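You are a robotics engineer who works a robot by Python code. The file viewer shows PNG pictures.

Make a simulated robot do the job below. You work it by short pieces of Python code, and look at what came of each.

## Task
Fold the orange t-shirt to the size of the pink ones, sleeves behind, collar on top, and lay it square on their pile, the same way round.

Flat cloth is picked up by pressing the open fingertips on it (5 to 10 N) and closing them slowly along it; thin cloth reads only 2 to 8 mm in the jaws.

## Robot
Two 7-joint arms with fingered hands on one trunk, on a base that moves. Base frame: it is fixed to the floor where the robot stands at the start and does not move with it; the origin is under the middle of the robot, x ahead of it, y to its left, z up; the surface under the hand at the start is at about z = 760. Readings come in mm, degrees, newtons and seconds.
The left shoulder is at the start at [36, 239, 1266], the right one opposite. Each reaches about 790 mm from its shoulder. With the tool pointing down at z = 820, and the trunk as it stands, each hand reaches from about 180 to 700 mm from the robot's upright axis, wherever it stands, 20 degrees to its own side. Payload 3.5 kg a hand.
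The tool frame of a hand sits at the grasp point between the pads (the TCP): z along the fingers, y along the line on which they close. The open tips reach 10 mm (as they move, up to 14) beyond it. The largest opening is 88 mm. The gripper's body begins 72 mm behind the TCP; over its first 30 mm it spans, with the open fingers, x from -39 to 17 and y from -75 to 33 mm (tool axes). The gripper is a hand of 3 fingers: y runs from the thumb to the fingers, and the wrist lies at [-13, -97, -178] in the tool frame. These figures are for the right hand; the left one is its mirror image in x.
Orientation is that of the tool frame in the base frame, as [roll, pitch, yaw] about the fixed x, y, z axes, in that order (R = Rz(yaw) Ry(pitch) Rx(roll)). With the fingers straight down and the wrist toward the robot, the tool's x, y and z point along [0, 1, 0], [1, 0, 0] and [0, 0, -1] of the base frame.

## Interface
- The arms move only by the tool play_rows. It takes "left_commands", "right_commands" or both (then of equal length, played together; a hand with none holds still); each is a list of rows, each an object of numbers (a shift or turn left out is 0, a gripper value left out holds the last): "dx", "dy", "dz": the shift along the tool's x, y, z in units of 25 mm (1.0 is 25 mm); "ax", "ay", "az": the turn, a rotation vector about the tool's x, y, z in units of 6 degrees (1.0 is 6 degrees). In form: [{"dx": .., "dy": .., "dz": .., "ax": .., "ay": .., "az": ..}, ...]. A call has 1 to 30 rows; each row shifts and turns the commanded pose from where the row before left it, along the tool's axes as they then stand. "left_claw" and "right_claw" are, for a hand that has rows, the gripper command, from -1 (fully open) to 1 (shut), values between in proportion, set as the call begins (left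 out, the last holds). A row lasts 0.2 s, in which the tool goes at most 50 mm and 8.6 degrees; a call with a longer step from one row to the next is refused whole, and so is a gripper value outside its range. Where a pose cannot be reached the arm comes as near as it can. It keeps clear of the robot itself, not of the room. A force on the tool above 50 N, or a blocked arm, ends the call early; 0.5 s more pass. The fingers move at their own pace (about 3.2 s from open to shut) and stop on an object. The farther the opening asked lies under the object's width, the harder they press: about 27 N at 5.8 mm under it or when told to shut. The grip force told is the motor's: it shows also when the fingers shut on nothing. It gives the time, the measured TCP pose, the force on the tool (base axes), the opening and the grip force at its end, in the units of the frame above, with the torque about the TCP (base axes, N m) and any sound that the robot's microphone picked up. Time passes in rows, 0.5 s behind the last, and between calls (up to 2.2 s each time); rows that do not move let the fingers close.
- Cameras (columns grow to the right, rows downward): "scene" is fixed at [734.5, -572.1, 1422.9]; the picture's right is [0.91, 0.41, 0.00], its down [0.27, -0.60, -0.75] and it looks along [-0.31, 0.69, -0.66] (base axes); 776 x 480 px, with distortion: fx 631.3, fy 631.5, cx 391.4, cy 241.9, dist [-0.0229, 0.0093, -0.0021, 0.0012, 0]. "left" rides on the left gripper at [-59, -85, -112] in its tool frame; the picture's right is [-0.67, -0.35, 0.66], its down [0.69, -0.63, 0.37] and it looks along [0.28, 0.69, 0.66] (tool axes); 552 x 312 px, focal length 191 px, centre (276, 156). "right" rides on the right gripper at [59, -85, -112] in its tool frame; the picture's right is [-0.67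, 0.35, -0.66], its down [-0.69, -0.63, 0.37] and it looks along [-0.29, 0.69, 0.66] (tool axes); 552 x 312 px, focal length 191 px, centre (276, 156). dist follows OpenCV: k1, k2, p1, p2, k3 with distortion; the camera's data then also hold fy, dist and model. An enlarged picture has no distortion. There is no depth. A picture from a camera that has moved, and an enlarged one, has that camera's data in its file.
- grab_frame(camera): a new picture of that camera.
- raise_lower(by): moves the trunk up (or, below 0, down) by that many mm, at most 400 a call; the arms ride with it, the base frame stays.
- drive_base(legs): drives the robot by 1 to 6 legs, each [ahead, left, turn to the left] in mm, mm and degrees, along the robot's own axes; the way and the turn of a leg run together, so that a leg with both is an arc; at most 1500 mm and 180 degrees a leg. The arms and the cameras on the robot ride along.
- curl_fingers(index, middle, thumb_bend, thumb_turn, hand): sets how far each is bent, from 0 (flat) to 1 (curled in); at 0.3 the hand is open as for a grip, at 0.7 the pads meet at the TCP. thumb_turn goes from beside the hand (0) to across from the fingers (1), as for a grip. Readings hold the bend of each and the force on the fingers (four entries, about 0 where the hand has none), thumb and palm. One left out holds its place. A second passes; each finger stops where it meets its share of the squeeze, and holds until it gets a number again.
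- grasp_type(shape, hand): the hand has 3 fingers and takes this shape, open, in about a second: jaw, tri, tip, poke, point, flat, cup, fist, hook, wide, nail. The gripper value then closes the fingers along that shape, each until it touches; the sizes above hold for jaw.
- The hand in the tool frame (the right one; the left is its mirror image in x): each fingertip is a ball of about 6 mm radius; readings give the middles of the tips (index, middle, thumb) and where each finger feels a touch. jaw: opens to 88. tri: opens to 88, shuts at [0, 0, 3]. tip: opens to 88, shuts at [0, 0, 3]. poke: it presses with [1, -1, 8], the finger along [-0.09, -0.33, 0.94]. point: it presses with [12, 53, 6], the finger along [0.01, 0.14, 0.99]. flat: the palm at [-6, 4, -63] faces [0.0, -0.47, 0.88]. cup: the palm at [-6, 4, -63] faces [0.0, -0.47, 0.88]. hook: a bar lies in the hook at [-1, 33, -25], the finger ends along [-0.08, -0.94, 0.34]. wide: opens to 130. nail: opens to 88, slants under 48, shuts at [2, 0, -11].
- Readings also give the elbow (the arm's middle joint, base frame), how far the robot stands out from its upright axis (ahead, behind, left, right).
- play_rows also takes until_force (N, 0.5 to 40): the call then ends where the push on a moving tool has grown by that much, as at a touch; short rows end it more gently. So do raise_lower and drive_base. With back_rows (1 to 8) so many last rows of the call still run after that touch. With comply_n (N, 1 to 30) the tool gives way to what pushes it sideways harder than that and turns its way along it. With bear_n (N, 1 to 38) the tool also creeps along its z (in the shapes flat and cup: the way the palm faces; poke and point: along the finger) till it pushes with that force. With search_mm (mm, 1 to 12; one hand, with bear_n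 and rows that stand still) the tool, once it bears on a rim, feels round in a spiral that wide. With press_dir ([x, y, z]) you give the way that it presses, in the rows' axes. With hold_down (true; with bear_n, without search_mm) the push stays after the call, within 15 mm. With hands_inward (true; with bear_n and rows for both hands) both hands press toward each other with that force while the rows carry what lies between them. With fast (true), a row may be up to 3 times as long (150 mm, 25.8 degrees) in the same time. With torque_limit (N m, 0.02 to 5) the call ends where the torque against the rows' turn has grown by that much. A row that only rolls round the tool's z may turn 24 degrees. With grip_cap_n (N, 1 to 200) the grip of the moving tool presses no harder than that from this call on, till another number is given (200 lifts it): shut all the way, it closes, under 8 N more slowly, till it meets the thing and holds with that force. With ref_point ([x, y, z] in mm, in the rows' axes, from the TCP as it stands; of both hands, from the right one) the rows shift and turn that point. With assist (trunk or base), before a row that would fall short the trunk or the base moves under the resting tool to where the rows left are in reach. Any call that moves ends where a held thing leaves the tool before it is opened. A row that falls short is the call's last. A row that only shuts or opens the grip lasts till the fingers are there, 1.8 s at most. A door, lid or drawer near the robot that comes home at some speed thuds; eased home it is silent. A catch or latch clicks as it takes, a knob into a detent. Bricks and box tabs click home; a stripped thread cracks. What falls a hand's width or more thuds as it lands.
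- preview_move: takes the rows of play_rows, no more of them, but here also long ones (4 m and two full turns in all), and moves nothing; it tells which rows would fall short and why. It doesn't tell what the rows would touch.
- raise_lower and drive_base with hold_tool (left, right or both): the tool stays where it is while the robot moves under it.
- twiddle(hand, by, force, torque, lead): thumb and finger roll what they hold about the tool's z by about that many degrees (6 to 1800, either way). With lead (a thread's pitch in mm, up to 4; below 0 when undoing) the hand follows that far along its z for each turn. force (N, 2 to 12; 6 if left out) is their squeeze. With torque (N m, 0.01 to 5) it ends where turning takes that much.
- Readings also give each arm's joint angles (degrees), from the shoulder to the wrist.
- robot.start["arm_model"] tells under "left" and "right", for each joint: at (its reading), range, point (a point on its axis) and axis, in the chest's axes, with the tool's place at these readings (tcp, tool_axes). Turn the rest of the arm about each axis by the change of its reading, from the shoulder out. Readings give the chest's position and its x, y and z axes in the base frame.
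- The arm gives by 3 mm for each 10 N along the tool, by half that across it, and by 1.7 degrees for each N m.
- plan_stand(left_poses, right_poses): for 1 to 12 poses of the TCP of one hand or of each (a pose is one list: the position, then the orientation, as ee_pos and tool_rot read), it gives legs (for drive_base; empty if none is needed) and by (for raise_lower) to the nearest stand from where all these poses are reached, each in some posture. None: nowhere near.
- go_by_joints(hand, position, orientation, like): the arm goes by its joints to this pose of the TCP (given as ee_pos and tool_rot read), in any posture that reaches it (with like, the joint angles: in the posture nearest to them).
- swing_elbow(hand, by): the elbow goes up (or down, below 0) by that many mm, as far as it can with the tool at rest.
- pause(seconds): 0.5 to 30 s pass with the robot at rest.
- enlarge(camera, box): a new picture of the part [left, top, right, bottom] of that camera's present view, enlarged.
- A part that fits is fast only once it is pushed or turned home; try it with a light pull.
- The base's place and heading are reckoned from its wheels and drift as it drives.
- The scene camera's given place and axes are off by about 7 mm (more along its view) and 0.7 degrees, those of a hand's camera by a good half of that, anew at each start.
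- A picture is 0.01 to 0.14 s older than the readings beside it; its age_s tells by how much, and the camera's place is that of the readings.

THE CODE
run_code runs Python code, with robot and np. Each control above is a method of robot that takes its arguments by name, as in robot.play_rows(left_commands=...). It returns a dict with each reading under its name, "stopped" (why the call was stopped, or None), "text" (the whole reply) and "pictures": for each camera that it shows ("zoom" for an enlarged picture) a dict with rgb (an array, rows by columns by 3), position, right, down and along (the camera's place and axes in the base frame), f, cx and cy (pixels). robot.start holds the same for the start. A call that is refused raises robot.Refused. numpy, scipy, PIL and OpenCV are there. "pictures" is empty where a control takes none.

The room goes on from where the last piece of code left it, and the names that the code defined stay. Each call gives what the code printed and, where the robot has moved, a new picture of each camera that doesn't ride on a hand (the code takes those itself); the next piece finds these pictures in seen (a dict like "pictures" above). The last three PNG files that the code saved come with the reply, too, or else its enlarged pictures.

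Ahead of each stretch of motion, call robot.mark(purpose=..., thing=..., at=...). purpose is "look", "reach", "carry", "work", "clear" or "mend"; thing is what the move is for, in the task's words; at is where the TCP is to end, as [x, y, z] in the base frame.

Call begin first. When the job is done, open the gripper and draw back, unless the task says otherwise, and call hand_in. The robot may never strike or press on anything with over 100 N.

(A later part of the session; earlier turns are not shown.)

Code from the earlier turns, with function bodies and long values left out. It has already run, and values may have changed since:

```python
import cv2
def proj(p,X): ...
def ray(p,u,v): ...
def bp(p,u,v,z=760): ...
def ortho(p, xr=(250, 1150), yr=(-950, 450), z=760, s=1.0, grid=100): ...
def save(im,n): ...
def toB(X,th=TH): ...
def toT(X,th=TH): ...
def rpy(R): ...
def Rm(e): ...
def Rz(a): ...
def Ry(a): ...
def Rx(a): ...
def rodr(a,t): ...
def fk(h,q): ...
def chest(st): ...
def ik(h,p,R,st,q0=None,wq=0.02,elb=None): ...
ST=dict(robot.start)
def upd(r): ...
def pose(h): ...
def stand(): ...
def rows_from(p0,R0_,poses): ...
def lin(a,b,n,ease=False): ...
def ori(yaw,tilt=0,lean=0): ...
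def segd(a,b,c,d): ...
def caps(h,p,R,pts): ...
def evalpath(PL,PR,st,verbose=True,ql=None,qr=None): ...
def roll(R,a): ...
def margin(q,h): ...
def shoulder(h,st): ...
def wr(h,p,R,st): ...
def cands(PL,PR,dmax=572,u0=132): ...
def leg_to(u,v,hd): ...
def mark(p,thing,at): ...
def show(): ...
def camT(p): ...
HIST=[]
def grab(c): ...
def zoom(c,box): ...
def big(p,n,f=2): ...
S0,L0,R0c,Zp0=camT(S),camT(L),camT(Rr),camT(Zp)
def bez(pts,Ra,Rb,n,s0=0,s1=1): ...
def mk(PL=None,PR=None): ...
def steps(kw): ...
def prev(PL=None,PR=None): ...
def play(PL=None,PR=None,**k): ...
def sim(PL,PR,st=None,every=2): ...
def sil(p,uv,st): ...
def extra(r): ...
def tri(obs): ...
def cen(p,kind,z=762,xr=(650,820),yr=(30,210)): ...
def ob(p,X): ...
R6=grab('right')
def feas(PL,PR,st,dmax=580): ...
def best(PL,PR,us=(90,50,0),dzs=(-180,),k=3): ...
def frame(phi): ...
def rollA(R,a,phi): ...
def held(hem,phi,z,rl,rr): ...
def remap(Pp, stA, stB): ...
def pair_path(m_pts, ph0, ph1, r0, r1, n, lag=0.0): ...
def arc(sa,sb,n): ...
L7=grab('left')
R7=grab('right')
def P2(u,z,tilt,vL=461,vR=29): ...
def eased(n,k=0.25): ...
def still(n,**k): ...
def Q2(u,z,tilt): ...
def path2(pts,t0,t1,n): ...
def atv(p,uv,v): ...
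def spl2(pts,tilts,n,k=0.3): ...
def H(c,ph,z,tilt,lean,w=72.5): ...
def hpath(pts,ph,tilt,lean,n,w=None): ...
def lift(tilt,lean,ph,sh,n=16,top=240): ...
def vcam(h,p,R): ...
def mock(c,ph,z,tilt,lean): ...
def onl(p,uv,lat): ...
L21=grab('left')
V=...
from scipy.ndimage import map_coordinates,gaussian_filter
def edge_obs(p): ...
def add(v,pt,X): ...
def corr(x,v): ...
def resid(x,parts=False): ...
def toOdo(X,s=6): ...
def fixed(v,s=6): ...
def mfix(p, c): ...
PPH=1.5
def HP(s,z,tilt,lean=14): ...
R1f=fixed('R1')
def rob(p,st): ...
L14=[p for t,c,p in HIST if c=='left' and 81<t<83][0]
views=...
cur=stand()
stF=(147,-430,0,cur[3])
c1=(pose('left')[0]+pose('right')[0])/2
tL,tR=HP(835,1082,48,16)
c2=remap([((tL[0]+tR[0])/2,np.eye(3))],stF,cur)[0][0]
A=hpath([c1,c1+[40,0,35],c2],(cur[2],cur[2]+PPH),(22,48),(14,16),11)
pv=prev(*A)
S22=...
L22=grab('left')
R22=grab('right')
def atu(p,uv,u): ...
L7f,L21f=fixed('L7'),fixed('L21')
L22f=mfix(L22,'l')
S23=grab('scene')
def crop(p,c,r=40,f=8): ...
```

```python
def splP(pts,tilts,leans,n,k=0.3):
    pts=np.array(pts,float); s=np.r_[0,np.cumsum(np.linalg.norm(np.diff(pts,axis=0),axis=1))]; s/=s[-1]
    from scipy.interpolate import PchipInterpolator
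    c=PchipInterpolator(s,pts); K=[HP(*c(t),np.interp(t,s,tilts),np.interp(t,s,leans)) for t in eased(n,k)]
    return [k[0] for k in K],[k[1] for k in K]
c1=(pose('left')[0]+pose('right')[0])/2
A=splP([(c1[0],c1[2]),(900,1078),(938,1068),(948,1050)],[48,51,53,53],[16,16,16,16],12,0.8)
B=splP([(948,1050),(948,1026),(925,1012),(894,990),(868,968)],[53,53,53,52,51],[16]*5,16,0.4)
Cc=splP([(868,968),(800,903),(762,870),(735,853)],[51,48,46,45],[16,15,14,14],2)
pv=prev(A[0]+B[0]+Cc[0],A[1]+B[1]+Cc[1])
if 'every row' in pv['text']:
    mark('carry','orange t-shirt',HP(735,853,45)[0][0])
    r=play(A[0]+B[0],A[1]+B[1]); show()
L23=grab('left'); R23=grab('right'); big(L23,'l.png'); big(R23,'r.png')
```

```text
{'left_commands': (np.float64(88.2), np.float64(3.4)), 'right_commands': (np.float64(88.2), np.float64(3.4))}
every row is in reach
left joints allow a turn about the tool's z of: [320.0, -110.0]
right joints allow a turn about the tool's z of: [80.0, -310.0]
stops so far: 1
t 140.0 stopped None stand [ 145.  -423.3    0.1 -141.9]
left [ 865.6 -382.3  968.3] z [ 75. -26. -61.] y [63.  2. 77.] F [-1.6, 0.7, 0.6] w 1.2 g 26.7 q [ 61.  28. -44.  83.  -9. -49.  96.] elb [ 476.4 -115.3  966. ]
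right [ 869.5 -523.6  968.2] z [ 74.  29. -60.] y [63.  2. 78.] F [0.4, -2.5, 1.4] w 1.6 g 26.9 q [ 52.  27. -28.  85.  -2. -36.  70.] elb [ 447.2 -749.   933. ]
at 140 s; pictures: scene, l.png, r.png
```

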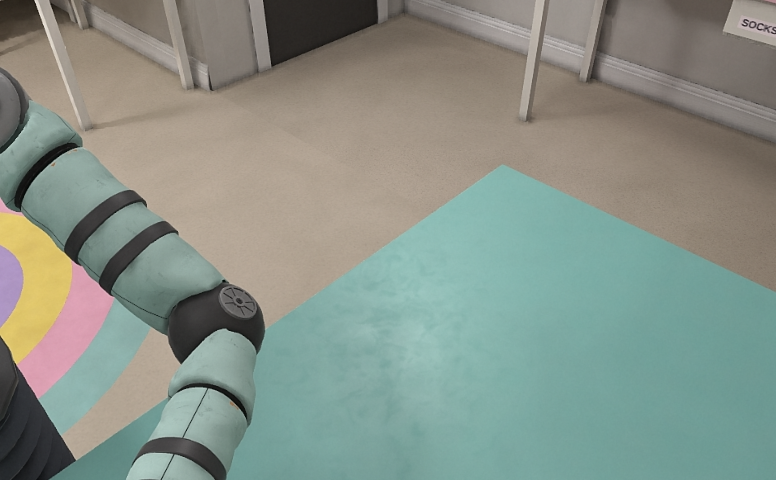

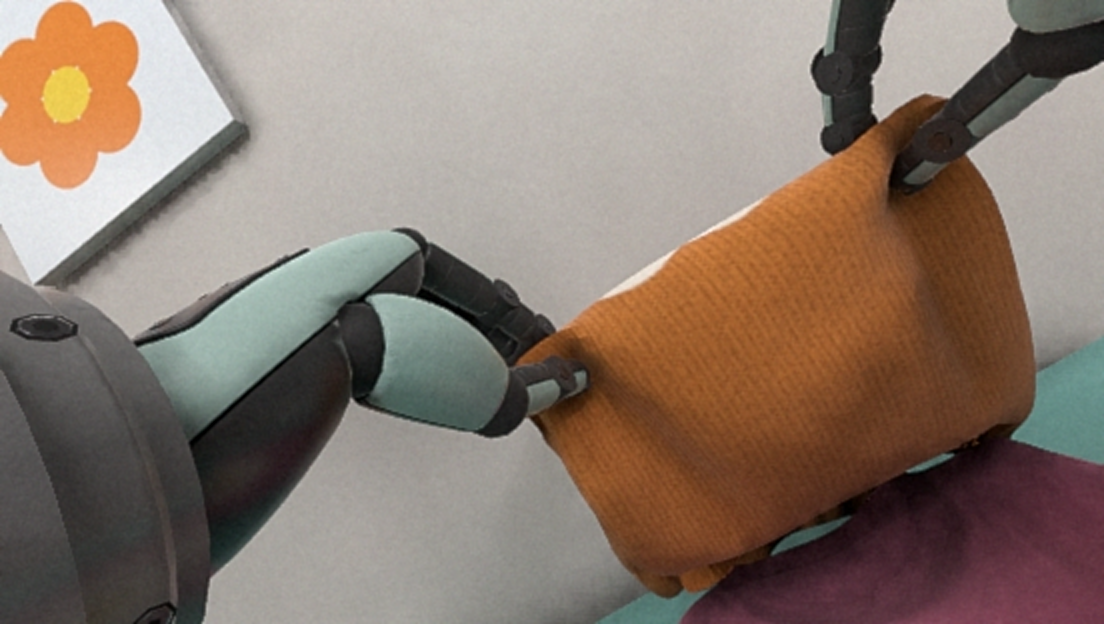

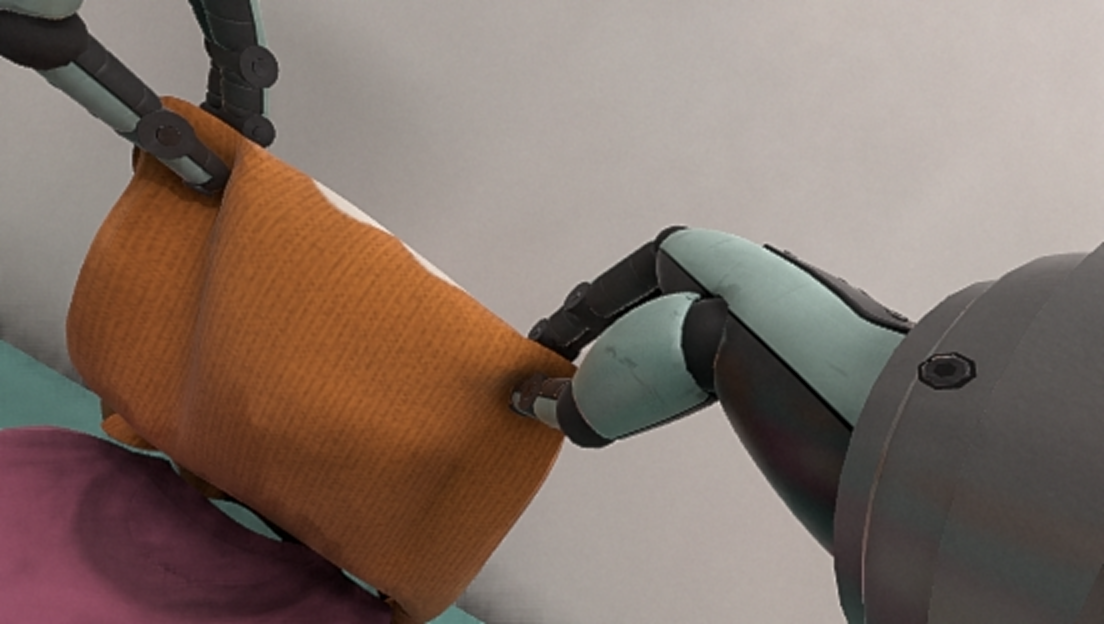

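```python
za=zoom('left',[290,225,444,312]); big(za,'z1.png'); zb=zoom('right',[30,190,240,312]); big(zb,'z2.png'); zc=zoom('left',[400,175,552,261]); big(zc,'z3.png')
Lf,Rf=mfix(L23,'l'),mfix(R23,'r')
for n_,a_,b_ in [('corner piece',(700,590),(110,436))]:
    print(n_,tri([(Lf['position'],ray(Lf,a_[0]/2,a_[1]/2)),(Rf['position'],ray(Rf,b_[0]/2,b_[1]/2))]))
print([bp(Lf,u/2,v/2,820) for u,v in [(700,592),(770,555),(850,515),(905,475),(1010,438)]])
```

```text
corner piece (array([ 937.2, -371.8,  823.3]), [0.1, 0.1])
[array([ 940.8, -370.5,  820. ]), array([ 940.6, -414.3,  820. ]), array([ 939. , -460.7,  820. ]), array([ 945.6, -497. ,  820. ]), array([ 934.4, -542.5,  820. ])]
at 141 s; pictures: z1.png, z2.png, z3.png
```

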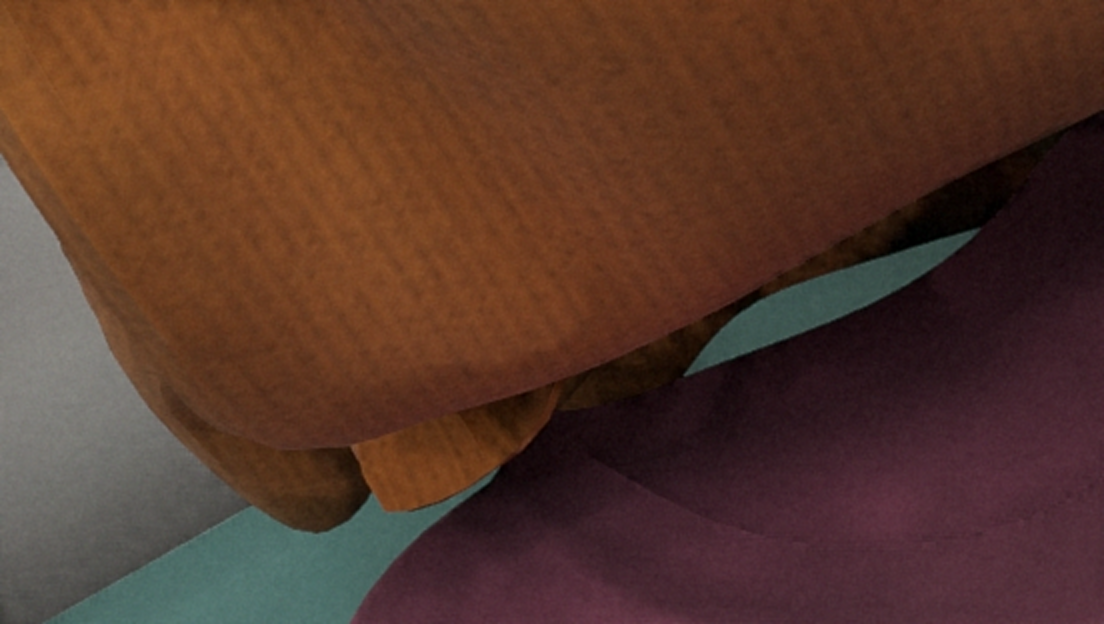

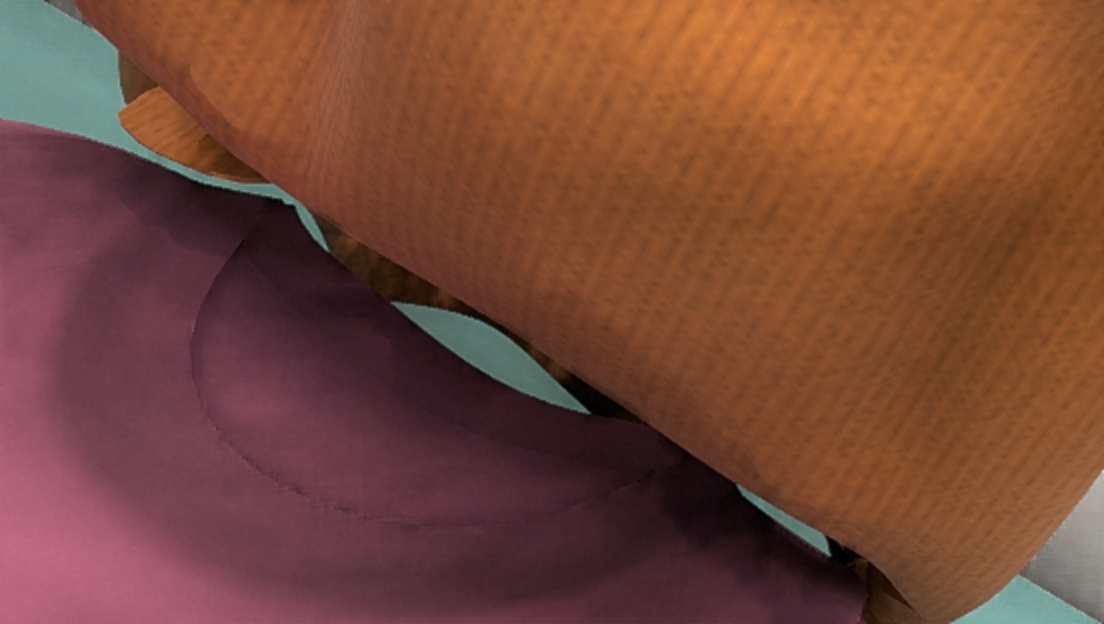

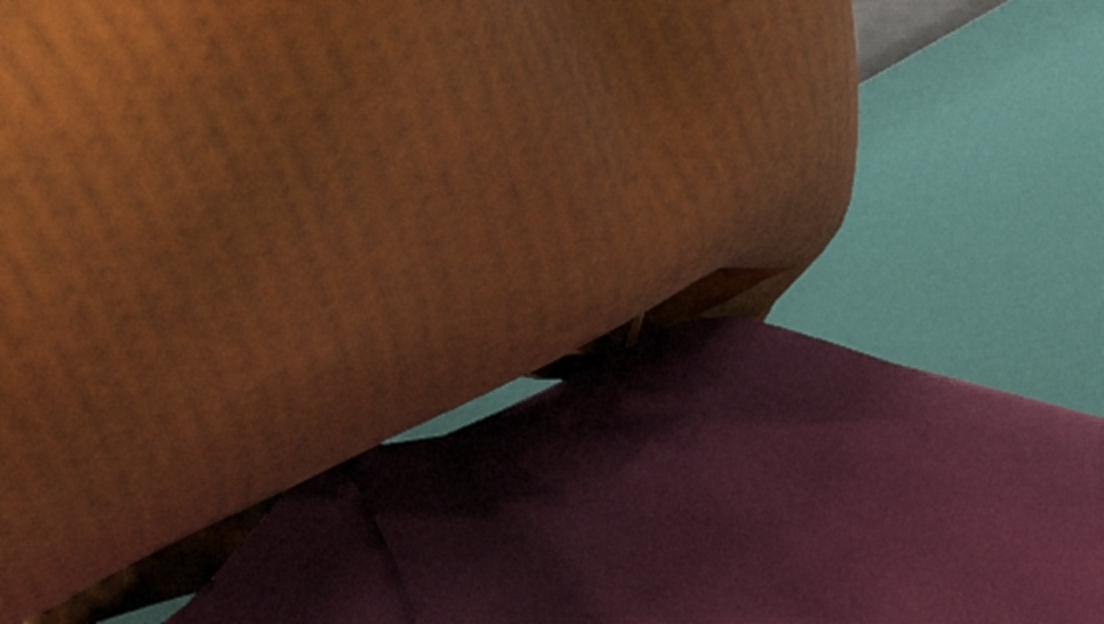

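```python
Cc=splP([(868,968),(830,937),(795,905),(760,876)],[51,49,47,45],[16,15,15,14],11,0.4)
pv=prev(*Cc)
if 'every row' in pv['text']:
    r=play(*Cc); show()
L24=grab('left'); R24=grab('right'); big(L24,'l.png'); big(R24,'r.png')
kw=dict(xr=(680,900),yr=(-590,-320),z=822,s=2.2,grid=50)
save(np.hstack([ortho(mfix(L24,'l'),**kw),ortho(mfix(R24,'r'),**kw)]),'z3.png')
```

```text
{'left_commands': (np.float64(15.5), np.float64(0.7)), 'right_commands': (np.float64(15.5), np.float64(0.7))}
every row is in reach
left joints allow a turn about the tool's z of: [230.0, -60.0]
right joints allow a turn about the tool's z of: [50.0, -300.0]
stops so far: 1
t 143.2 stopped None stand [ 145.  -423.3    0.1 -141.8]
left [ 758.3 -386.5  875.4] z [ 69. -22. -68.] y [70.  2. 71.] F [-1.3, 0.9, -0.6] w 1.2 g 27.1 q [ 44.  27. -47. 101. -13. -63.  99.] elb [410.2 -96.2 897. ]
right [ 761.6 -526.7  876.4] z [ 68.  27. -69.] y [71.  2. 70.] F [2.6, -0.1, 3.1] w 1.6 g 26.5 q [ 32.  26. -29. 104.  -7. -45.  72.] elb [ 357. -767.  866.]
at 143 s; pictures: scene, l.png, r.png, z3.png
```

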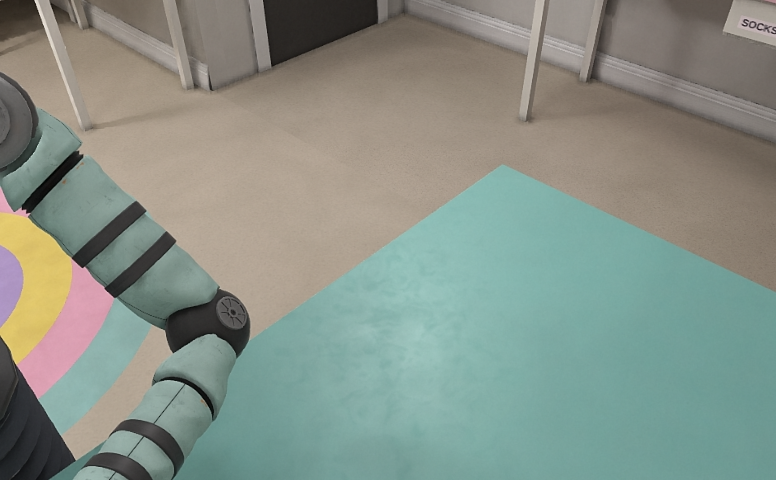

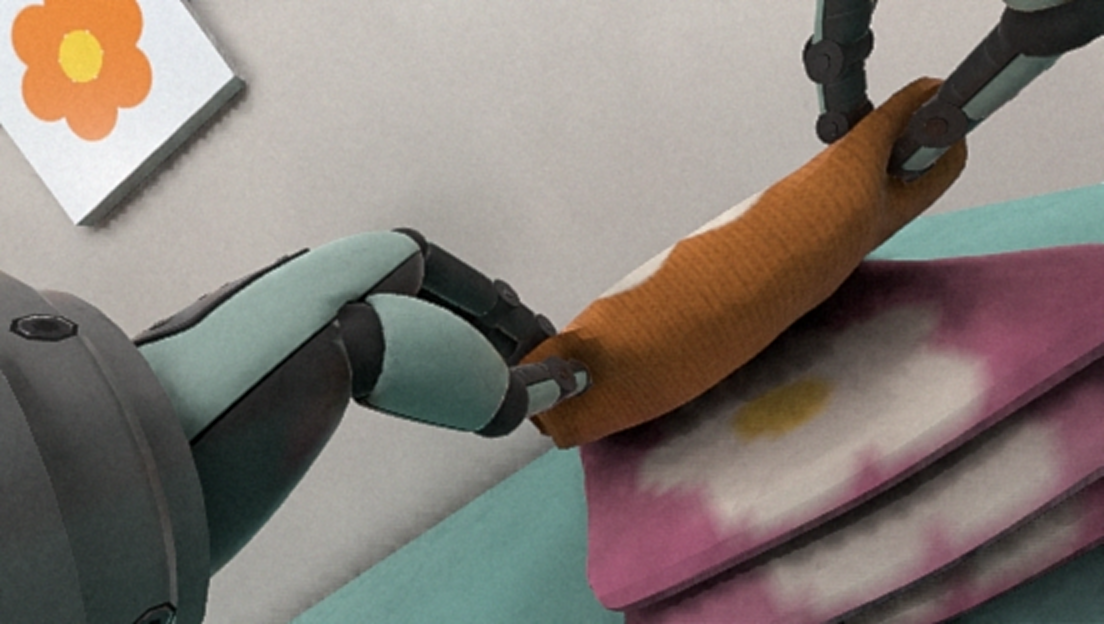

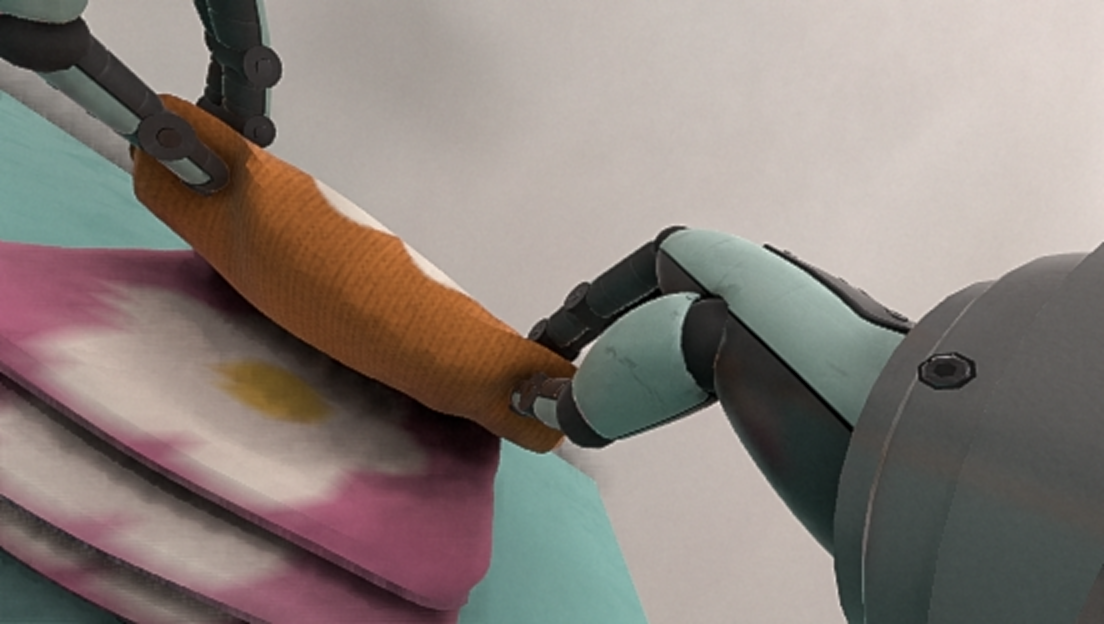

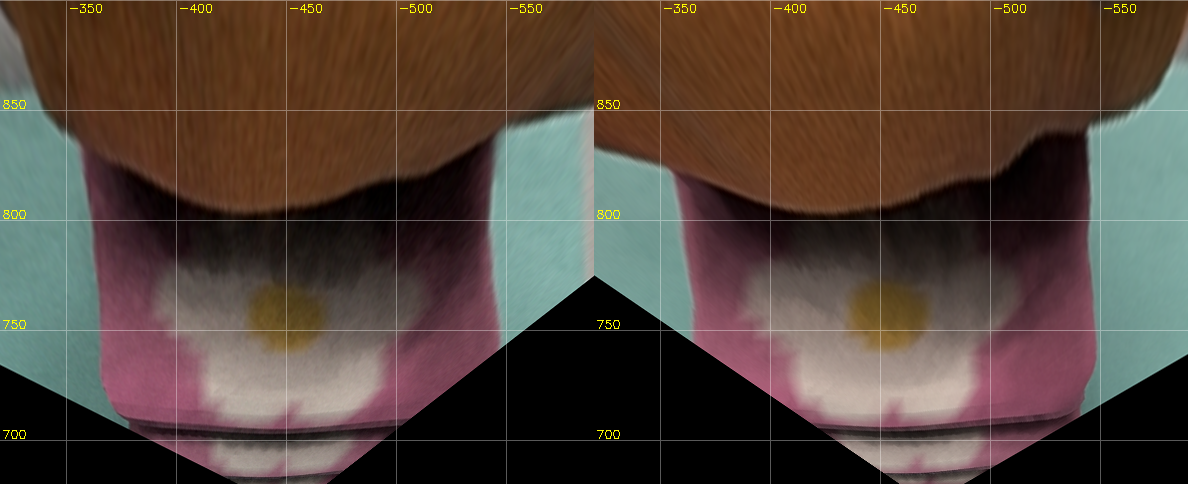

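```python
PPH=1.0; aP,lP=frame(PPH); PC=np.array([828,-454.5])
Cc=splP([(760,876),(741,859),(724,847)],[45,45,45],[14,14,14],6,0.5)
pv=prev(*Cc)
if 'every row' in pv['text']:
    mark('carry','orange t-shirt',Cc[0][-1][0])
    r=play(*Cc); show()
L25=grab('left'); R25=grab('right'); big(L25,'l.png'); big(R25,'r.png')
```

```text
{'left_commands': (np.float64(9.4), np.float64(0.5)), 'right_commands': (np.float64(9.4), np.float64(0.8))}
every row is in reach
left joints allow a turn about the tool's z of: [220.0, -60.0]
right joints allow a turn about the tool's z of: [40.0, -300.0]
stops so far: 1
t 145.4 stopped None stand [ 145.  -423.3    0.1 -141.8]
left [ 722.8 -385.5  846.8] z [ 69. -23. -69.] y [71.  1. 71.] F [-1.2, 1.3, 0.2] w 1.2 g 26.9 q [ 39.  28. -50. 104. -18. -64. 102.] elb [383.8 -87.5 881. ]
right [ 725.2 -526.4  846.5] z [ 68.  25. -69.] y [71.  1. 71.] F [0.7, -5.3, 3.0] w 1.6 g 27.4 q [ 24.  24. -30. 108. -15. -43.  74.] elb [ 317.5 -766.   848. ]
at 145 s; pictures: scene, l.png, r.png
```

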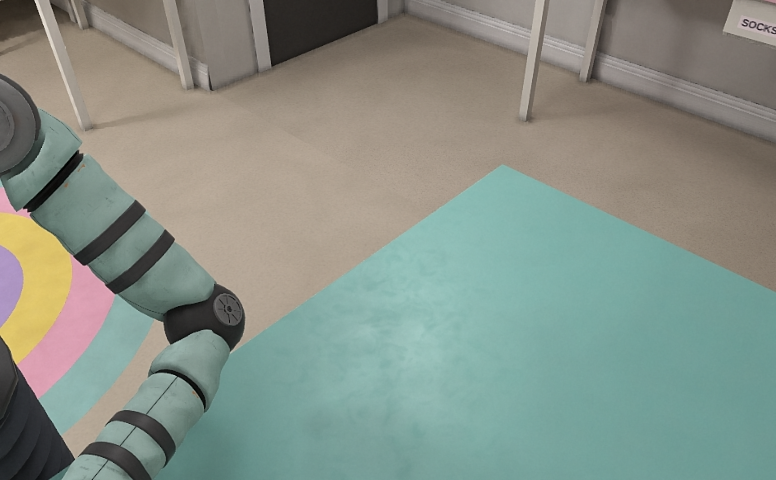

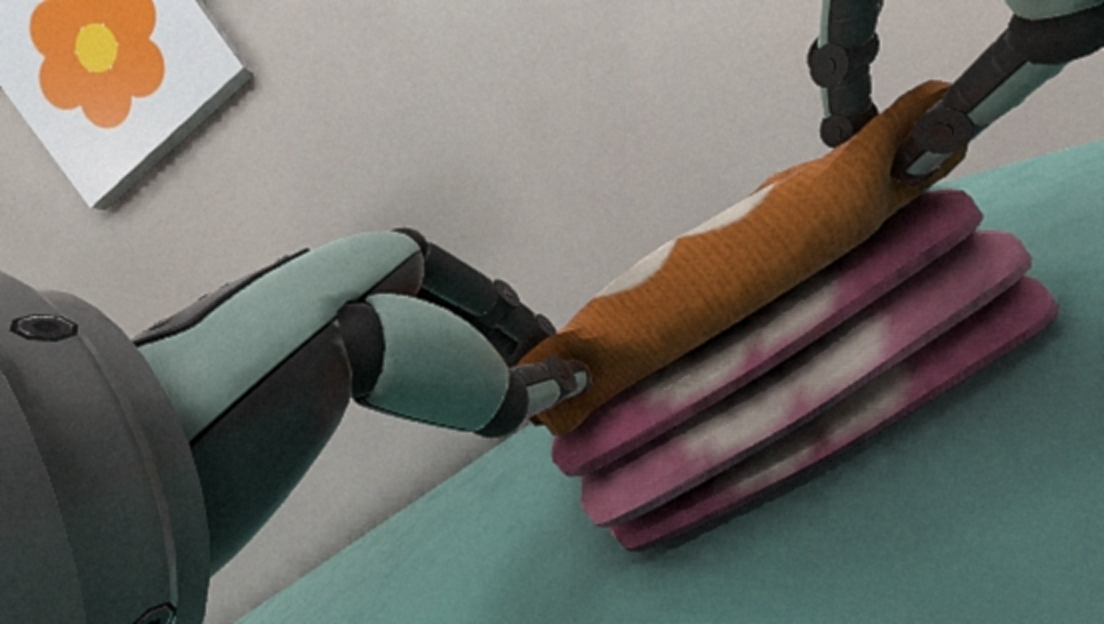

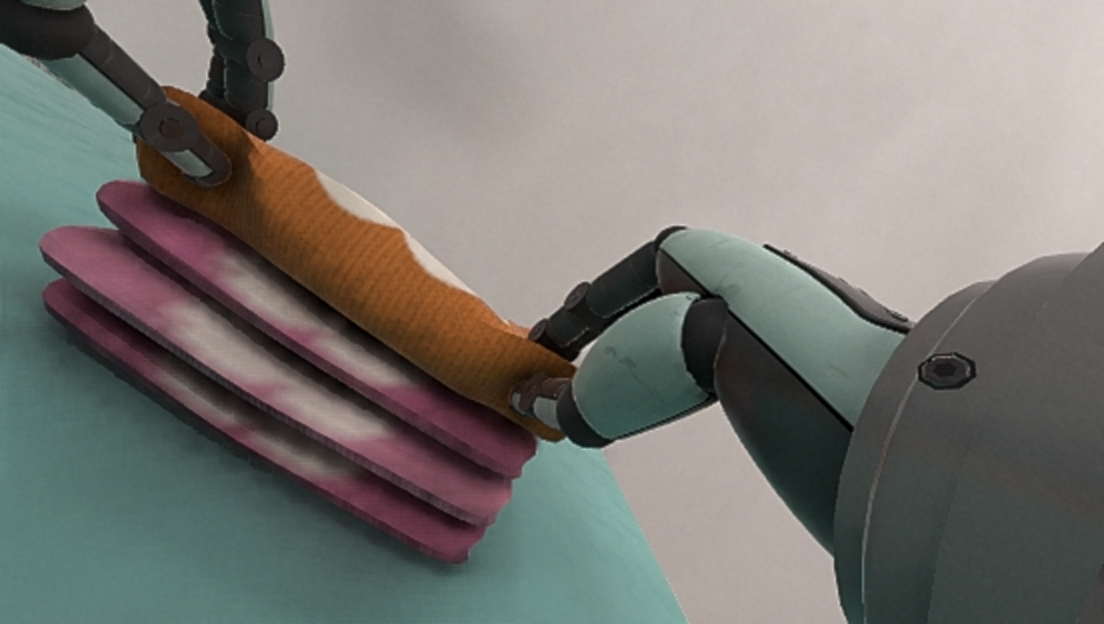

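```python
Lf,Rf=mfix(L25,'l'),mfix(R25,'r')
def st2(a,b,Lf=None,Rf=None):
    Lf=Lf or globals()['Lf']; Rf=Rf or globals()['Rf']
    return tri([(Lf['position'],ray(Lf,a[0]/2-.25,a[1]/2-.25)),(Rf['position'],ray(Rf,b[0]/2-.25,b[1]/2-.25))])
for n_,a_,b_ in [('pink1 NL',(572,474),(101,205)),('pink1 NR',(980,225),(512,478)),('pink1 notch',(755,360),(315,335)),('pink2 NL',(600,525),(42,252)),('pink2 NR',(1028,268),(480,522)),('pink3 NL',(630,549),(46,305)),('pink3 NR',(1056,315),(460,562)),('orange petal notch',(677,240),(403,231)),('left thumb tip',(578,380),(215,170)),('right thumb tip',(905,162),(525,398))]:
    print(n_,st2(a_,b_))
for h in('left','right'):
    p,R=pose(h); print(h,[p+R@np.array(t) for t in ST[h+'_fingertips']])
```

```text
pink1 NL (array([ 722.6, -370.1,  811.9]), [0.1, 0.1])
pink1 NR (array([ 733.7, -546. ,  805.6]), [0.6, 0.6])
pink1 notch (array([ 721.6, -452.5,  813.8]), [1.6, 1.6])
pink2 NL (array([ 717.1, -369.2,  791. ]), [0.4, 0.4])
pink2 NR (array([ 724.7, -543.4,  788.1]), [0.5, 0.5])
pink3 NL (array([ 728.2, -369.4,  769.2]), [0.5, 0.5])
pink3 NR (array([ 732.8, -548.8,  764.1]), [1.1, 1.1])
orange petal notch (array([ 725.7, -455.2,  864.3]), [0.1, 0.1])
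left thumb tip (array([ 719.9, -395. ,  843.6]), [1.0, 1.0])
right thumb tip (array([ 720.7, -528.3,  841. ]), [1.0, 1.0])
left [array([ 731.6, -391.6,  851.6]), array([ 729.3, -379.1,  847.1]), array([ 718. , -393.3,  844.1])]
right [array([ 730.1, -520.6,  848.5]), array([ 735.5, -529.2,  848.5]), array([ 721.6, -528.6,  840.3])]
at 145 s; pictures: none, as the robot has not moved
```

```python
PPH=2.0; aP,lP=frame(PPH); PC=np.array([828,-452.5])
e=HP(728,843,45,14)
r=play(lin(pose('left'),e[0],2),lin(pose('right'),e[1],2)); show()
pl,Rl=pose('left'); pr,Rr_=pose('right')
fL,fR=H((715,-455),2,985,8,10,w=125)
back=np.array([-30,0,30.])
PL=[(pl,Rl)]*5+lin((pl,Rl),(pl+back,Rl),4)+bez([pl+back,pl+back*1.6+[0,5,10],fL[0]],Rl,fL[1],11)
PR=[(pr,Rr_)]*5+lin((pr,Rr_),(pr+back,Rr_),4)+bez([pr+back,pr+back*1.6+[0,-5,10],fR[0]],Rr_,fR[1],11)
pv=prev(PL,PR); print(sim(PL,PR,every=4))
if 'every row' in pv['text']:
    mark('clear','orange t-shirt',fL[0])
    r=play(PL,PR,left_claw=0.25,right_claw=0.25); show()
L26=grab('left'); R26=grab('right'); big(L26,'l.png'); big(R26,'r.png')
kw=dict(xr=(680,990),yr=(-590,-320),z=838,s=2.2,grid=50)
save(np.hstack([ortho(mfix(L26,'l'),**kw),ortho(mfix(R26,'r'),**kw)]),'z3.png')
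```

```text
left joints allow a turn about the tool's z of: [220.0, -60.0]
right joints allow a turn about the tool's z of: [40.0, -300.0]
stops so far: 1
t 146.7 stopped None stand [ 144.9 -423.3    0.1 -141.8]
left [ 725.6 -385.7  843.6] z [ 69. -22. -69.] y [71.  2. 71.] F [-2.4, 1.9, 0.2] w 1.2 g 26.7 q [ 39.  27. -50. 103. -19. -64. 102.] elb [384.2 -91.6 879. ]
right [ 730.5 -527.   843.8] z [ 68.  26. -69.] y [71.  2. 71.] F [-1.8, -1.6, 0.3] w 1.6 g 26.8 q [ 25.  25. -30. 106. -15. -42.  74.] elb [ 321.9 -766.6  850. ]
{'left_commands': (np.float64(17.3), np.float64(4.4)), 'right_commands': (np.float64(17.2), np.float64(4.4))}
every row is in reach
L [ 38  24 -53  91 -20 -58 106] 0.0 elb [ 367 -104  903] | R [ 25  23 -31  95 -16 -36  75] 0.0 elb [ 312 -755  868] gap 36
L [ 36  26 -52 100 -15 -63 102] 0.0 elb [360 -94 900] | R [ 23  25 -32 103 -11 -43  74] 0.0 elb [ 303 -767  868] gap 36
L [ 38  27 -48 107   4 -74  95] 0.0 elb [369 -89 910] | R [ 27  29 -31 110   9 -59  71] 0.0 elb [ 320 -782  884] gap 42
L [ 47  29 -38 108  40 -94  89] 0.0 elb [407 -90 951] | R [ 39  33 -26 110  45 -86  72] 0.0 elb [ 376 -791  935] gap 80
L [  57   31  -31  100   65 -108   89] 0.0 elb [ 439  -91 1001] | R [  52   36  -23  100   69 -102   74] 0.0 elb [ 419 -792  993] gap 129
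[ 0.  36.4 91.2]
left joints allow a turn about the tool's z of: [160.0, -50.0]
right joints allow a turn about the tool's z of: [40.0, -140.0]
stops so far: 1
t 151.9 stopped None stand [ 144.9 -423.3    0.1 -141.7]
left [ 710.6 -330.5  983.8] z [ 14. -17. -98.] y [99.  3. 14.] F [-1.5, 0.4, -0.6] w 35.5 g 0.1 q [  55.   19.  -15.  112.   64. -130.   89.] elb [ 459.1 -141.5  933. ]
right [ 719.2 -580.4  984.6] z [ 14.  18. -97.] y [99.  4. 15.] F [1.0, 0.8, 1.0] w 32.8 g 0.0 q [  52.   33.  -13.  113.   71. -117.   79.] elb [ 446.4 -780.   950. ]
at 152 s; pictures: scene, l.png, r.png, z3.png
```

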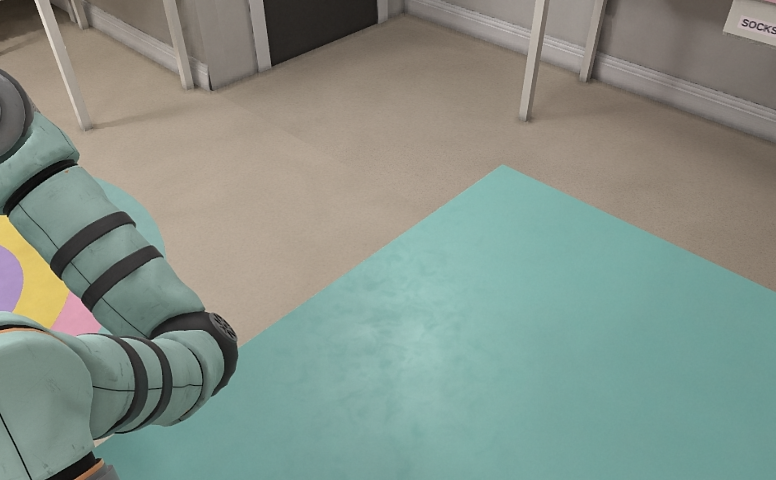

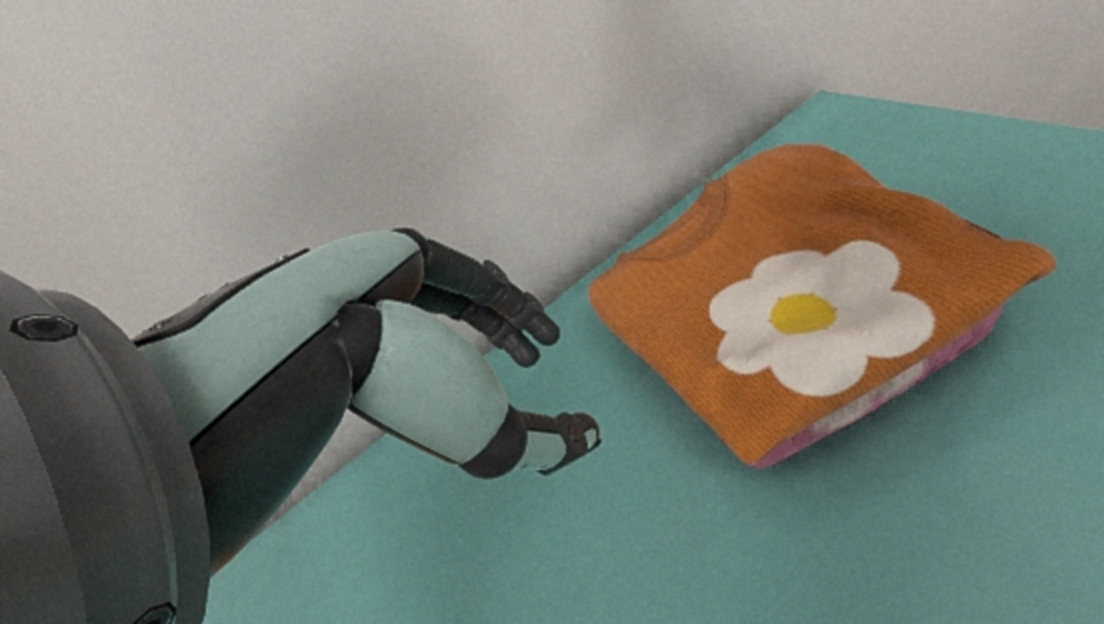

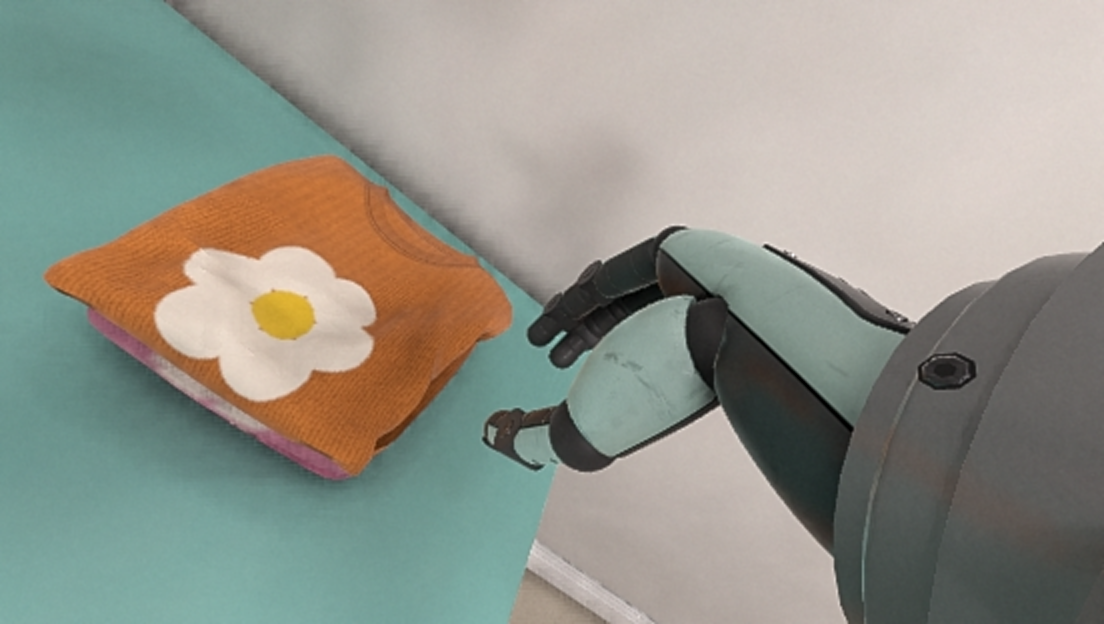

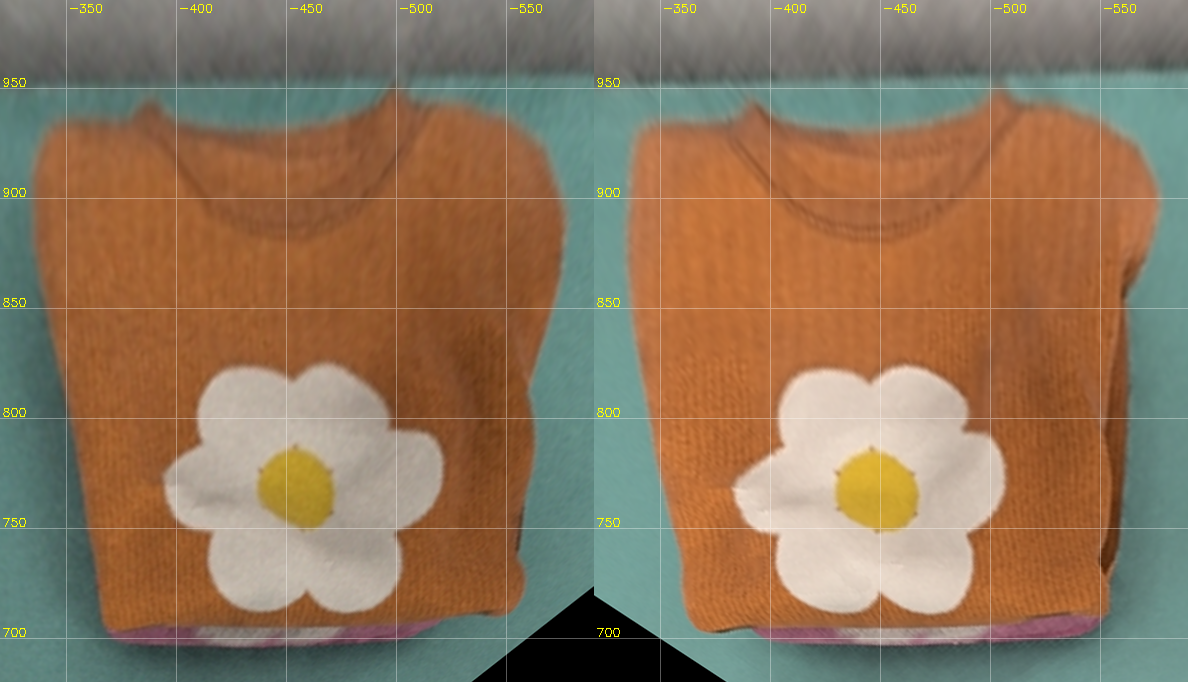

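```python
def tiles(c,box,w=138,h=78):
    out=[]
    for y in np.linspace(box[1],box[3]-h,int(np.ceil((box[3]-box[1])/(h-8)))):
        for x in np.linspace(box[0],box[2]-w,int(np.ceil((box[2]-box[0])/(w-8)))):
            out.append(mfix(zoom(c,[x,y,x+w,y+h]),c[0]))
    return out
def mosaic(T,xr,yr,z,s):
    xs_=np.arange(xr[1],xr[0],-1/s); ys_=np.arange(yr[1],yr[0],-1/s); Xg,Yg=np.meshgrid(xs_,ys_,indexing='ij')
    Pw=np.stack([Xg,Yg,z+0*Xg],-1); acc=np.zeros(Xg.shape+(3,),np.float32); ws=np.zeros(Xg.shape,np.float32)
    for p in T:
        uv=np.nan_to_num(proj(p,Pw),nan=-10).astype(np.float32); Hh,Ww=p['rgb'].shape[:2]
        w=np.clip(np.minimum(np.minimum(uv[...,0],Ww-1-uv[...,0]),np.minimum(uv[...,1],Hh-1-uv[...,1])),0,20).astype(np.float32)
        acc+=cv2.remap(p['rgb'],uv[...,0],uv[...,1],cv2.INTER_LINEAR)*w[...,None]; ws+=w
    return acc/np.maximum(ws,1e-3)[...,None]
def sweep(TL,TR,xr=(690,970),yr=(-600,-315),zs=np.arange(800,880,1.5),s=1.5,sg=7):
    sc=[]
    for z in zs:
        f=[]
        for T in(TL,TR):
            g=np.log(mosaic(T,xr,yr,z,s).sum(2)+10); g=gaussian_filter(g,0.9)-gaussian_filter(g,4); f.append(g/np.sqrt(gaussian_filter(g*g,4)+1e-6))
        sc.append(gaussian_filter(f[0]*f[1],sg*s))
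    sc=np.array(sc); return zs[sc.argmax(0)],sc.max(0)
TL=tiles('left',[285,62,540,245]); TR=tiles('right',[15,68,270,250])
Zm,Q=sweep(TL,TR)
import matplotlib; matplotlib.use('Agg'); import matplotlib.pyplot as plt
def showZ(Zm,Q,TL,TR,xr=(690,970),yr=(-600,-315),n='z3.png'):
    Zs=gaussian_filter(cv2.medianBlur(Zm.astype(np.float32),5),3)
    fig,ax=plt.subplots(1,3,figsize=(18,6)); ext=[yr[1],yr[0],xr[0],xr[1]]
    m=ax[0].imshow(np.where(Q>0.15,Zm,np.nan),extent=ext,cmap='turbo'); plt.colorbar(m,ax=ax[0])
    ax[1].imshow(mosaic(TL,xr,yr,Zs,1.5).astype(np.uint8),extent=ext); ax[2].imshow(mosaic(TR,xr,yr,Zs,1.5).astype(np.uint8),extent=ext)
    for a_ in ax: a_.plot([-362,-548,-546,-360,-362],[719,723,942,938,719],'w--',lw=0.8)
    plt.tight_layout(); plt.savefig(n,dpi=85); plt.close()
showZ(Zm,Q,TL,TR)
big(zoom('right',[150,120,290,250]),'z1.png'); big(zoom('left',[285,110,425,245]),'z2.png')
```

```text
Traceback (most recent call last):
  File "code74", line 26, in <module>
    import matplotlib; matplotlib.use('Agg'); import matplotlib.pyplot as plt
    ^^^^^^^^^^^^^^^^^
ModuleNotFoundError: No module named 'matplotlib'
at 152 s; pictures: 361_zoom.png, 362_zoom.png, 363_zoom.png
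```

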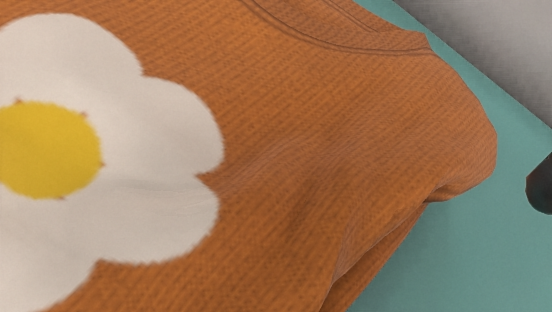

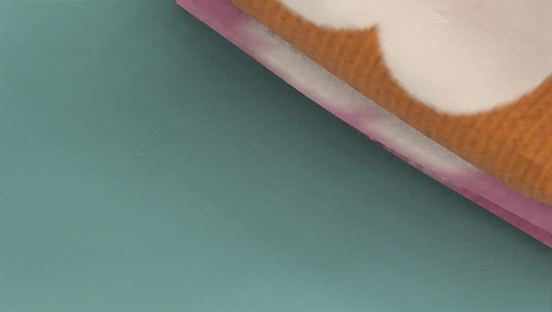

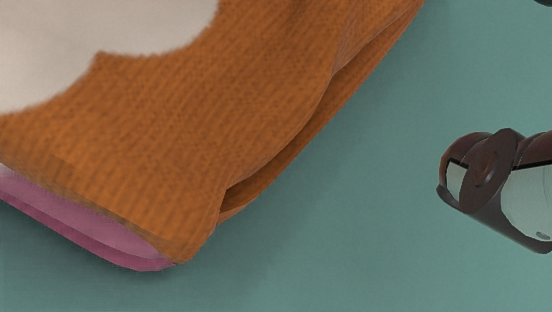

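```python
def showZ(Zm,Q,TL,TR,xr=(690,970),yr=(-600,-315),n='z3.png',s=1.5):
    good=(Q>0.15).astype(float); Zs=gaussian_filter(cv2.medianBlur(Zm.astype(np.float32),5)*good,4)/np.maximum(gaussian_filter(good,4),1e-4)
    Zw=gaussian_filter(Zm*good,20)/np.maximum(gaussian_filter(good,20),1e-6); k=np.clip(gaussian_filter(good,4)*3,0,1); Zs=k*Zs+(1-k)*Zw
    a=cv2.applyColorMap(np.clip((Zm-805)/65*255,0,255).astype(np.uint8),cv2.COLORMAP_TURBO)[...,::-1].copy(); a[good==0]=0
    ims=[a,mosaic(TL,xr,yr,Zs,s).astype(np.uint8),mosaic(TR,xr,yr,Zs,s).astype(np.uint8)]
    px=lambda u,v:(int((yr[1]-v)*s),int((xr[1]-u)*s))
    for im in ims:
        cv2.polylines(im,[np.array([px(719,-362),px(723,-548),px(942,-546),px(938,-360)])],True,(255,255,255),1)
        for v in range(-350,-600,-50): cv2.putText(im,str(v),(px(960,v)[0],10),0,0.35,(255,255,0),1); cv2.line(im,px(970,v),px(955,v),(255,255,0),1)
        for u in range(700,960,50): cv2.putText(im,str(u),(0,px(u,0)[1]-2),0,0.35,(255,255,0),1); cv2.line(im,px(u,yr[1]),px(u,yr[1]-12),(255,255,0),1)
    save(cv2.resize(np.hstack(ims),None,fx=1.25,fy=1.25),n)
    vs=list(range(-335,-585,-20)); print('   ',*['%4d'%v for v in vs])
    for u in range(930,705,-20): print(u,*[('%4d'%Zm[px(u,v)[1],px(u,v)[0]] if good[px(u,v)[1],px(u,v)[0]] else '   .') for v in vs])
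showZ(Zm,Q,TL,TR)
big(zoom('right',[150,120,290,250]),'z1.png'); big(zoom('left',[285,110,425,245]),'z2.png')
```

```text
-335 -355 -375 -395 -415 -435 -455 -475 -495 -515 -535 -555 -575
930  803  840  810  813  833  831  839  839  837  839  813  834  833
910  834  803  809  845  804  837  852  843  842  842  845  804  831
890    .  803  851  804  843  842  840  804  842  842  846  806  837
870    .  804  851  845  842  843  842  842  842  846  807  836  840
850    .  852  803  843  842  843  842  842  840  842  831  858    .
830    .  852  804  843  842  843  843  842  840  879  858  842  821
810  819  854  812  843  846  848  848  842  842  852  860  813  821
790  821  855  854  845  845  848  879  846  846  852  852  839  815
770  815  854  854  848  845  848  846  843  855  857  849  836  810
750  810  833  854  852  854  849  846  843  854  852  848  839  809
730    .    .  848  848  854  855  851  851  851  851  848    .  812
710  804  809  849  800  801  801  801  806  803  800  840  819  815
at 152 s; pictures: z3.png, z1.png, z2.png
```

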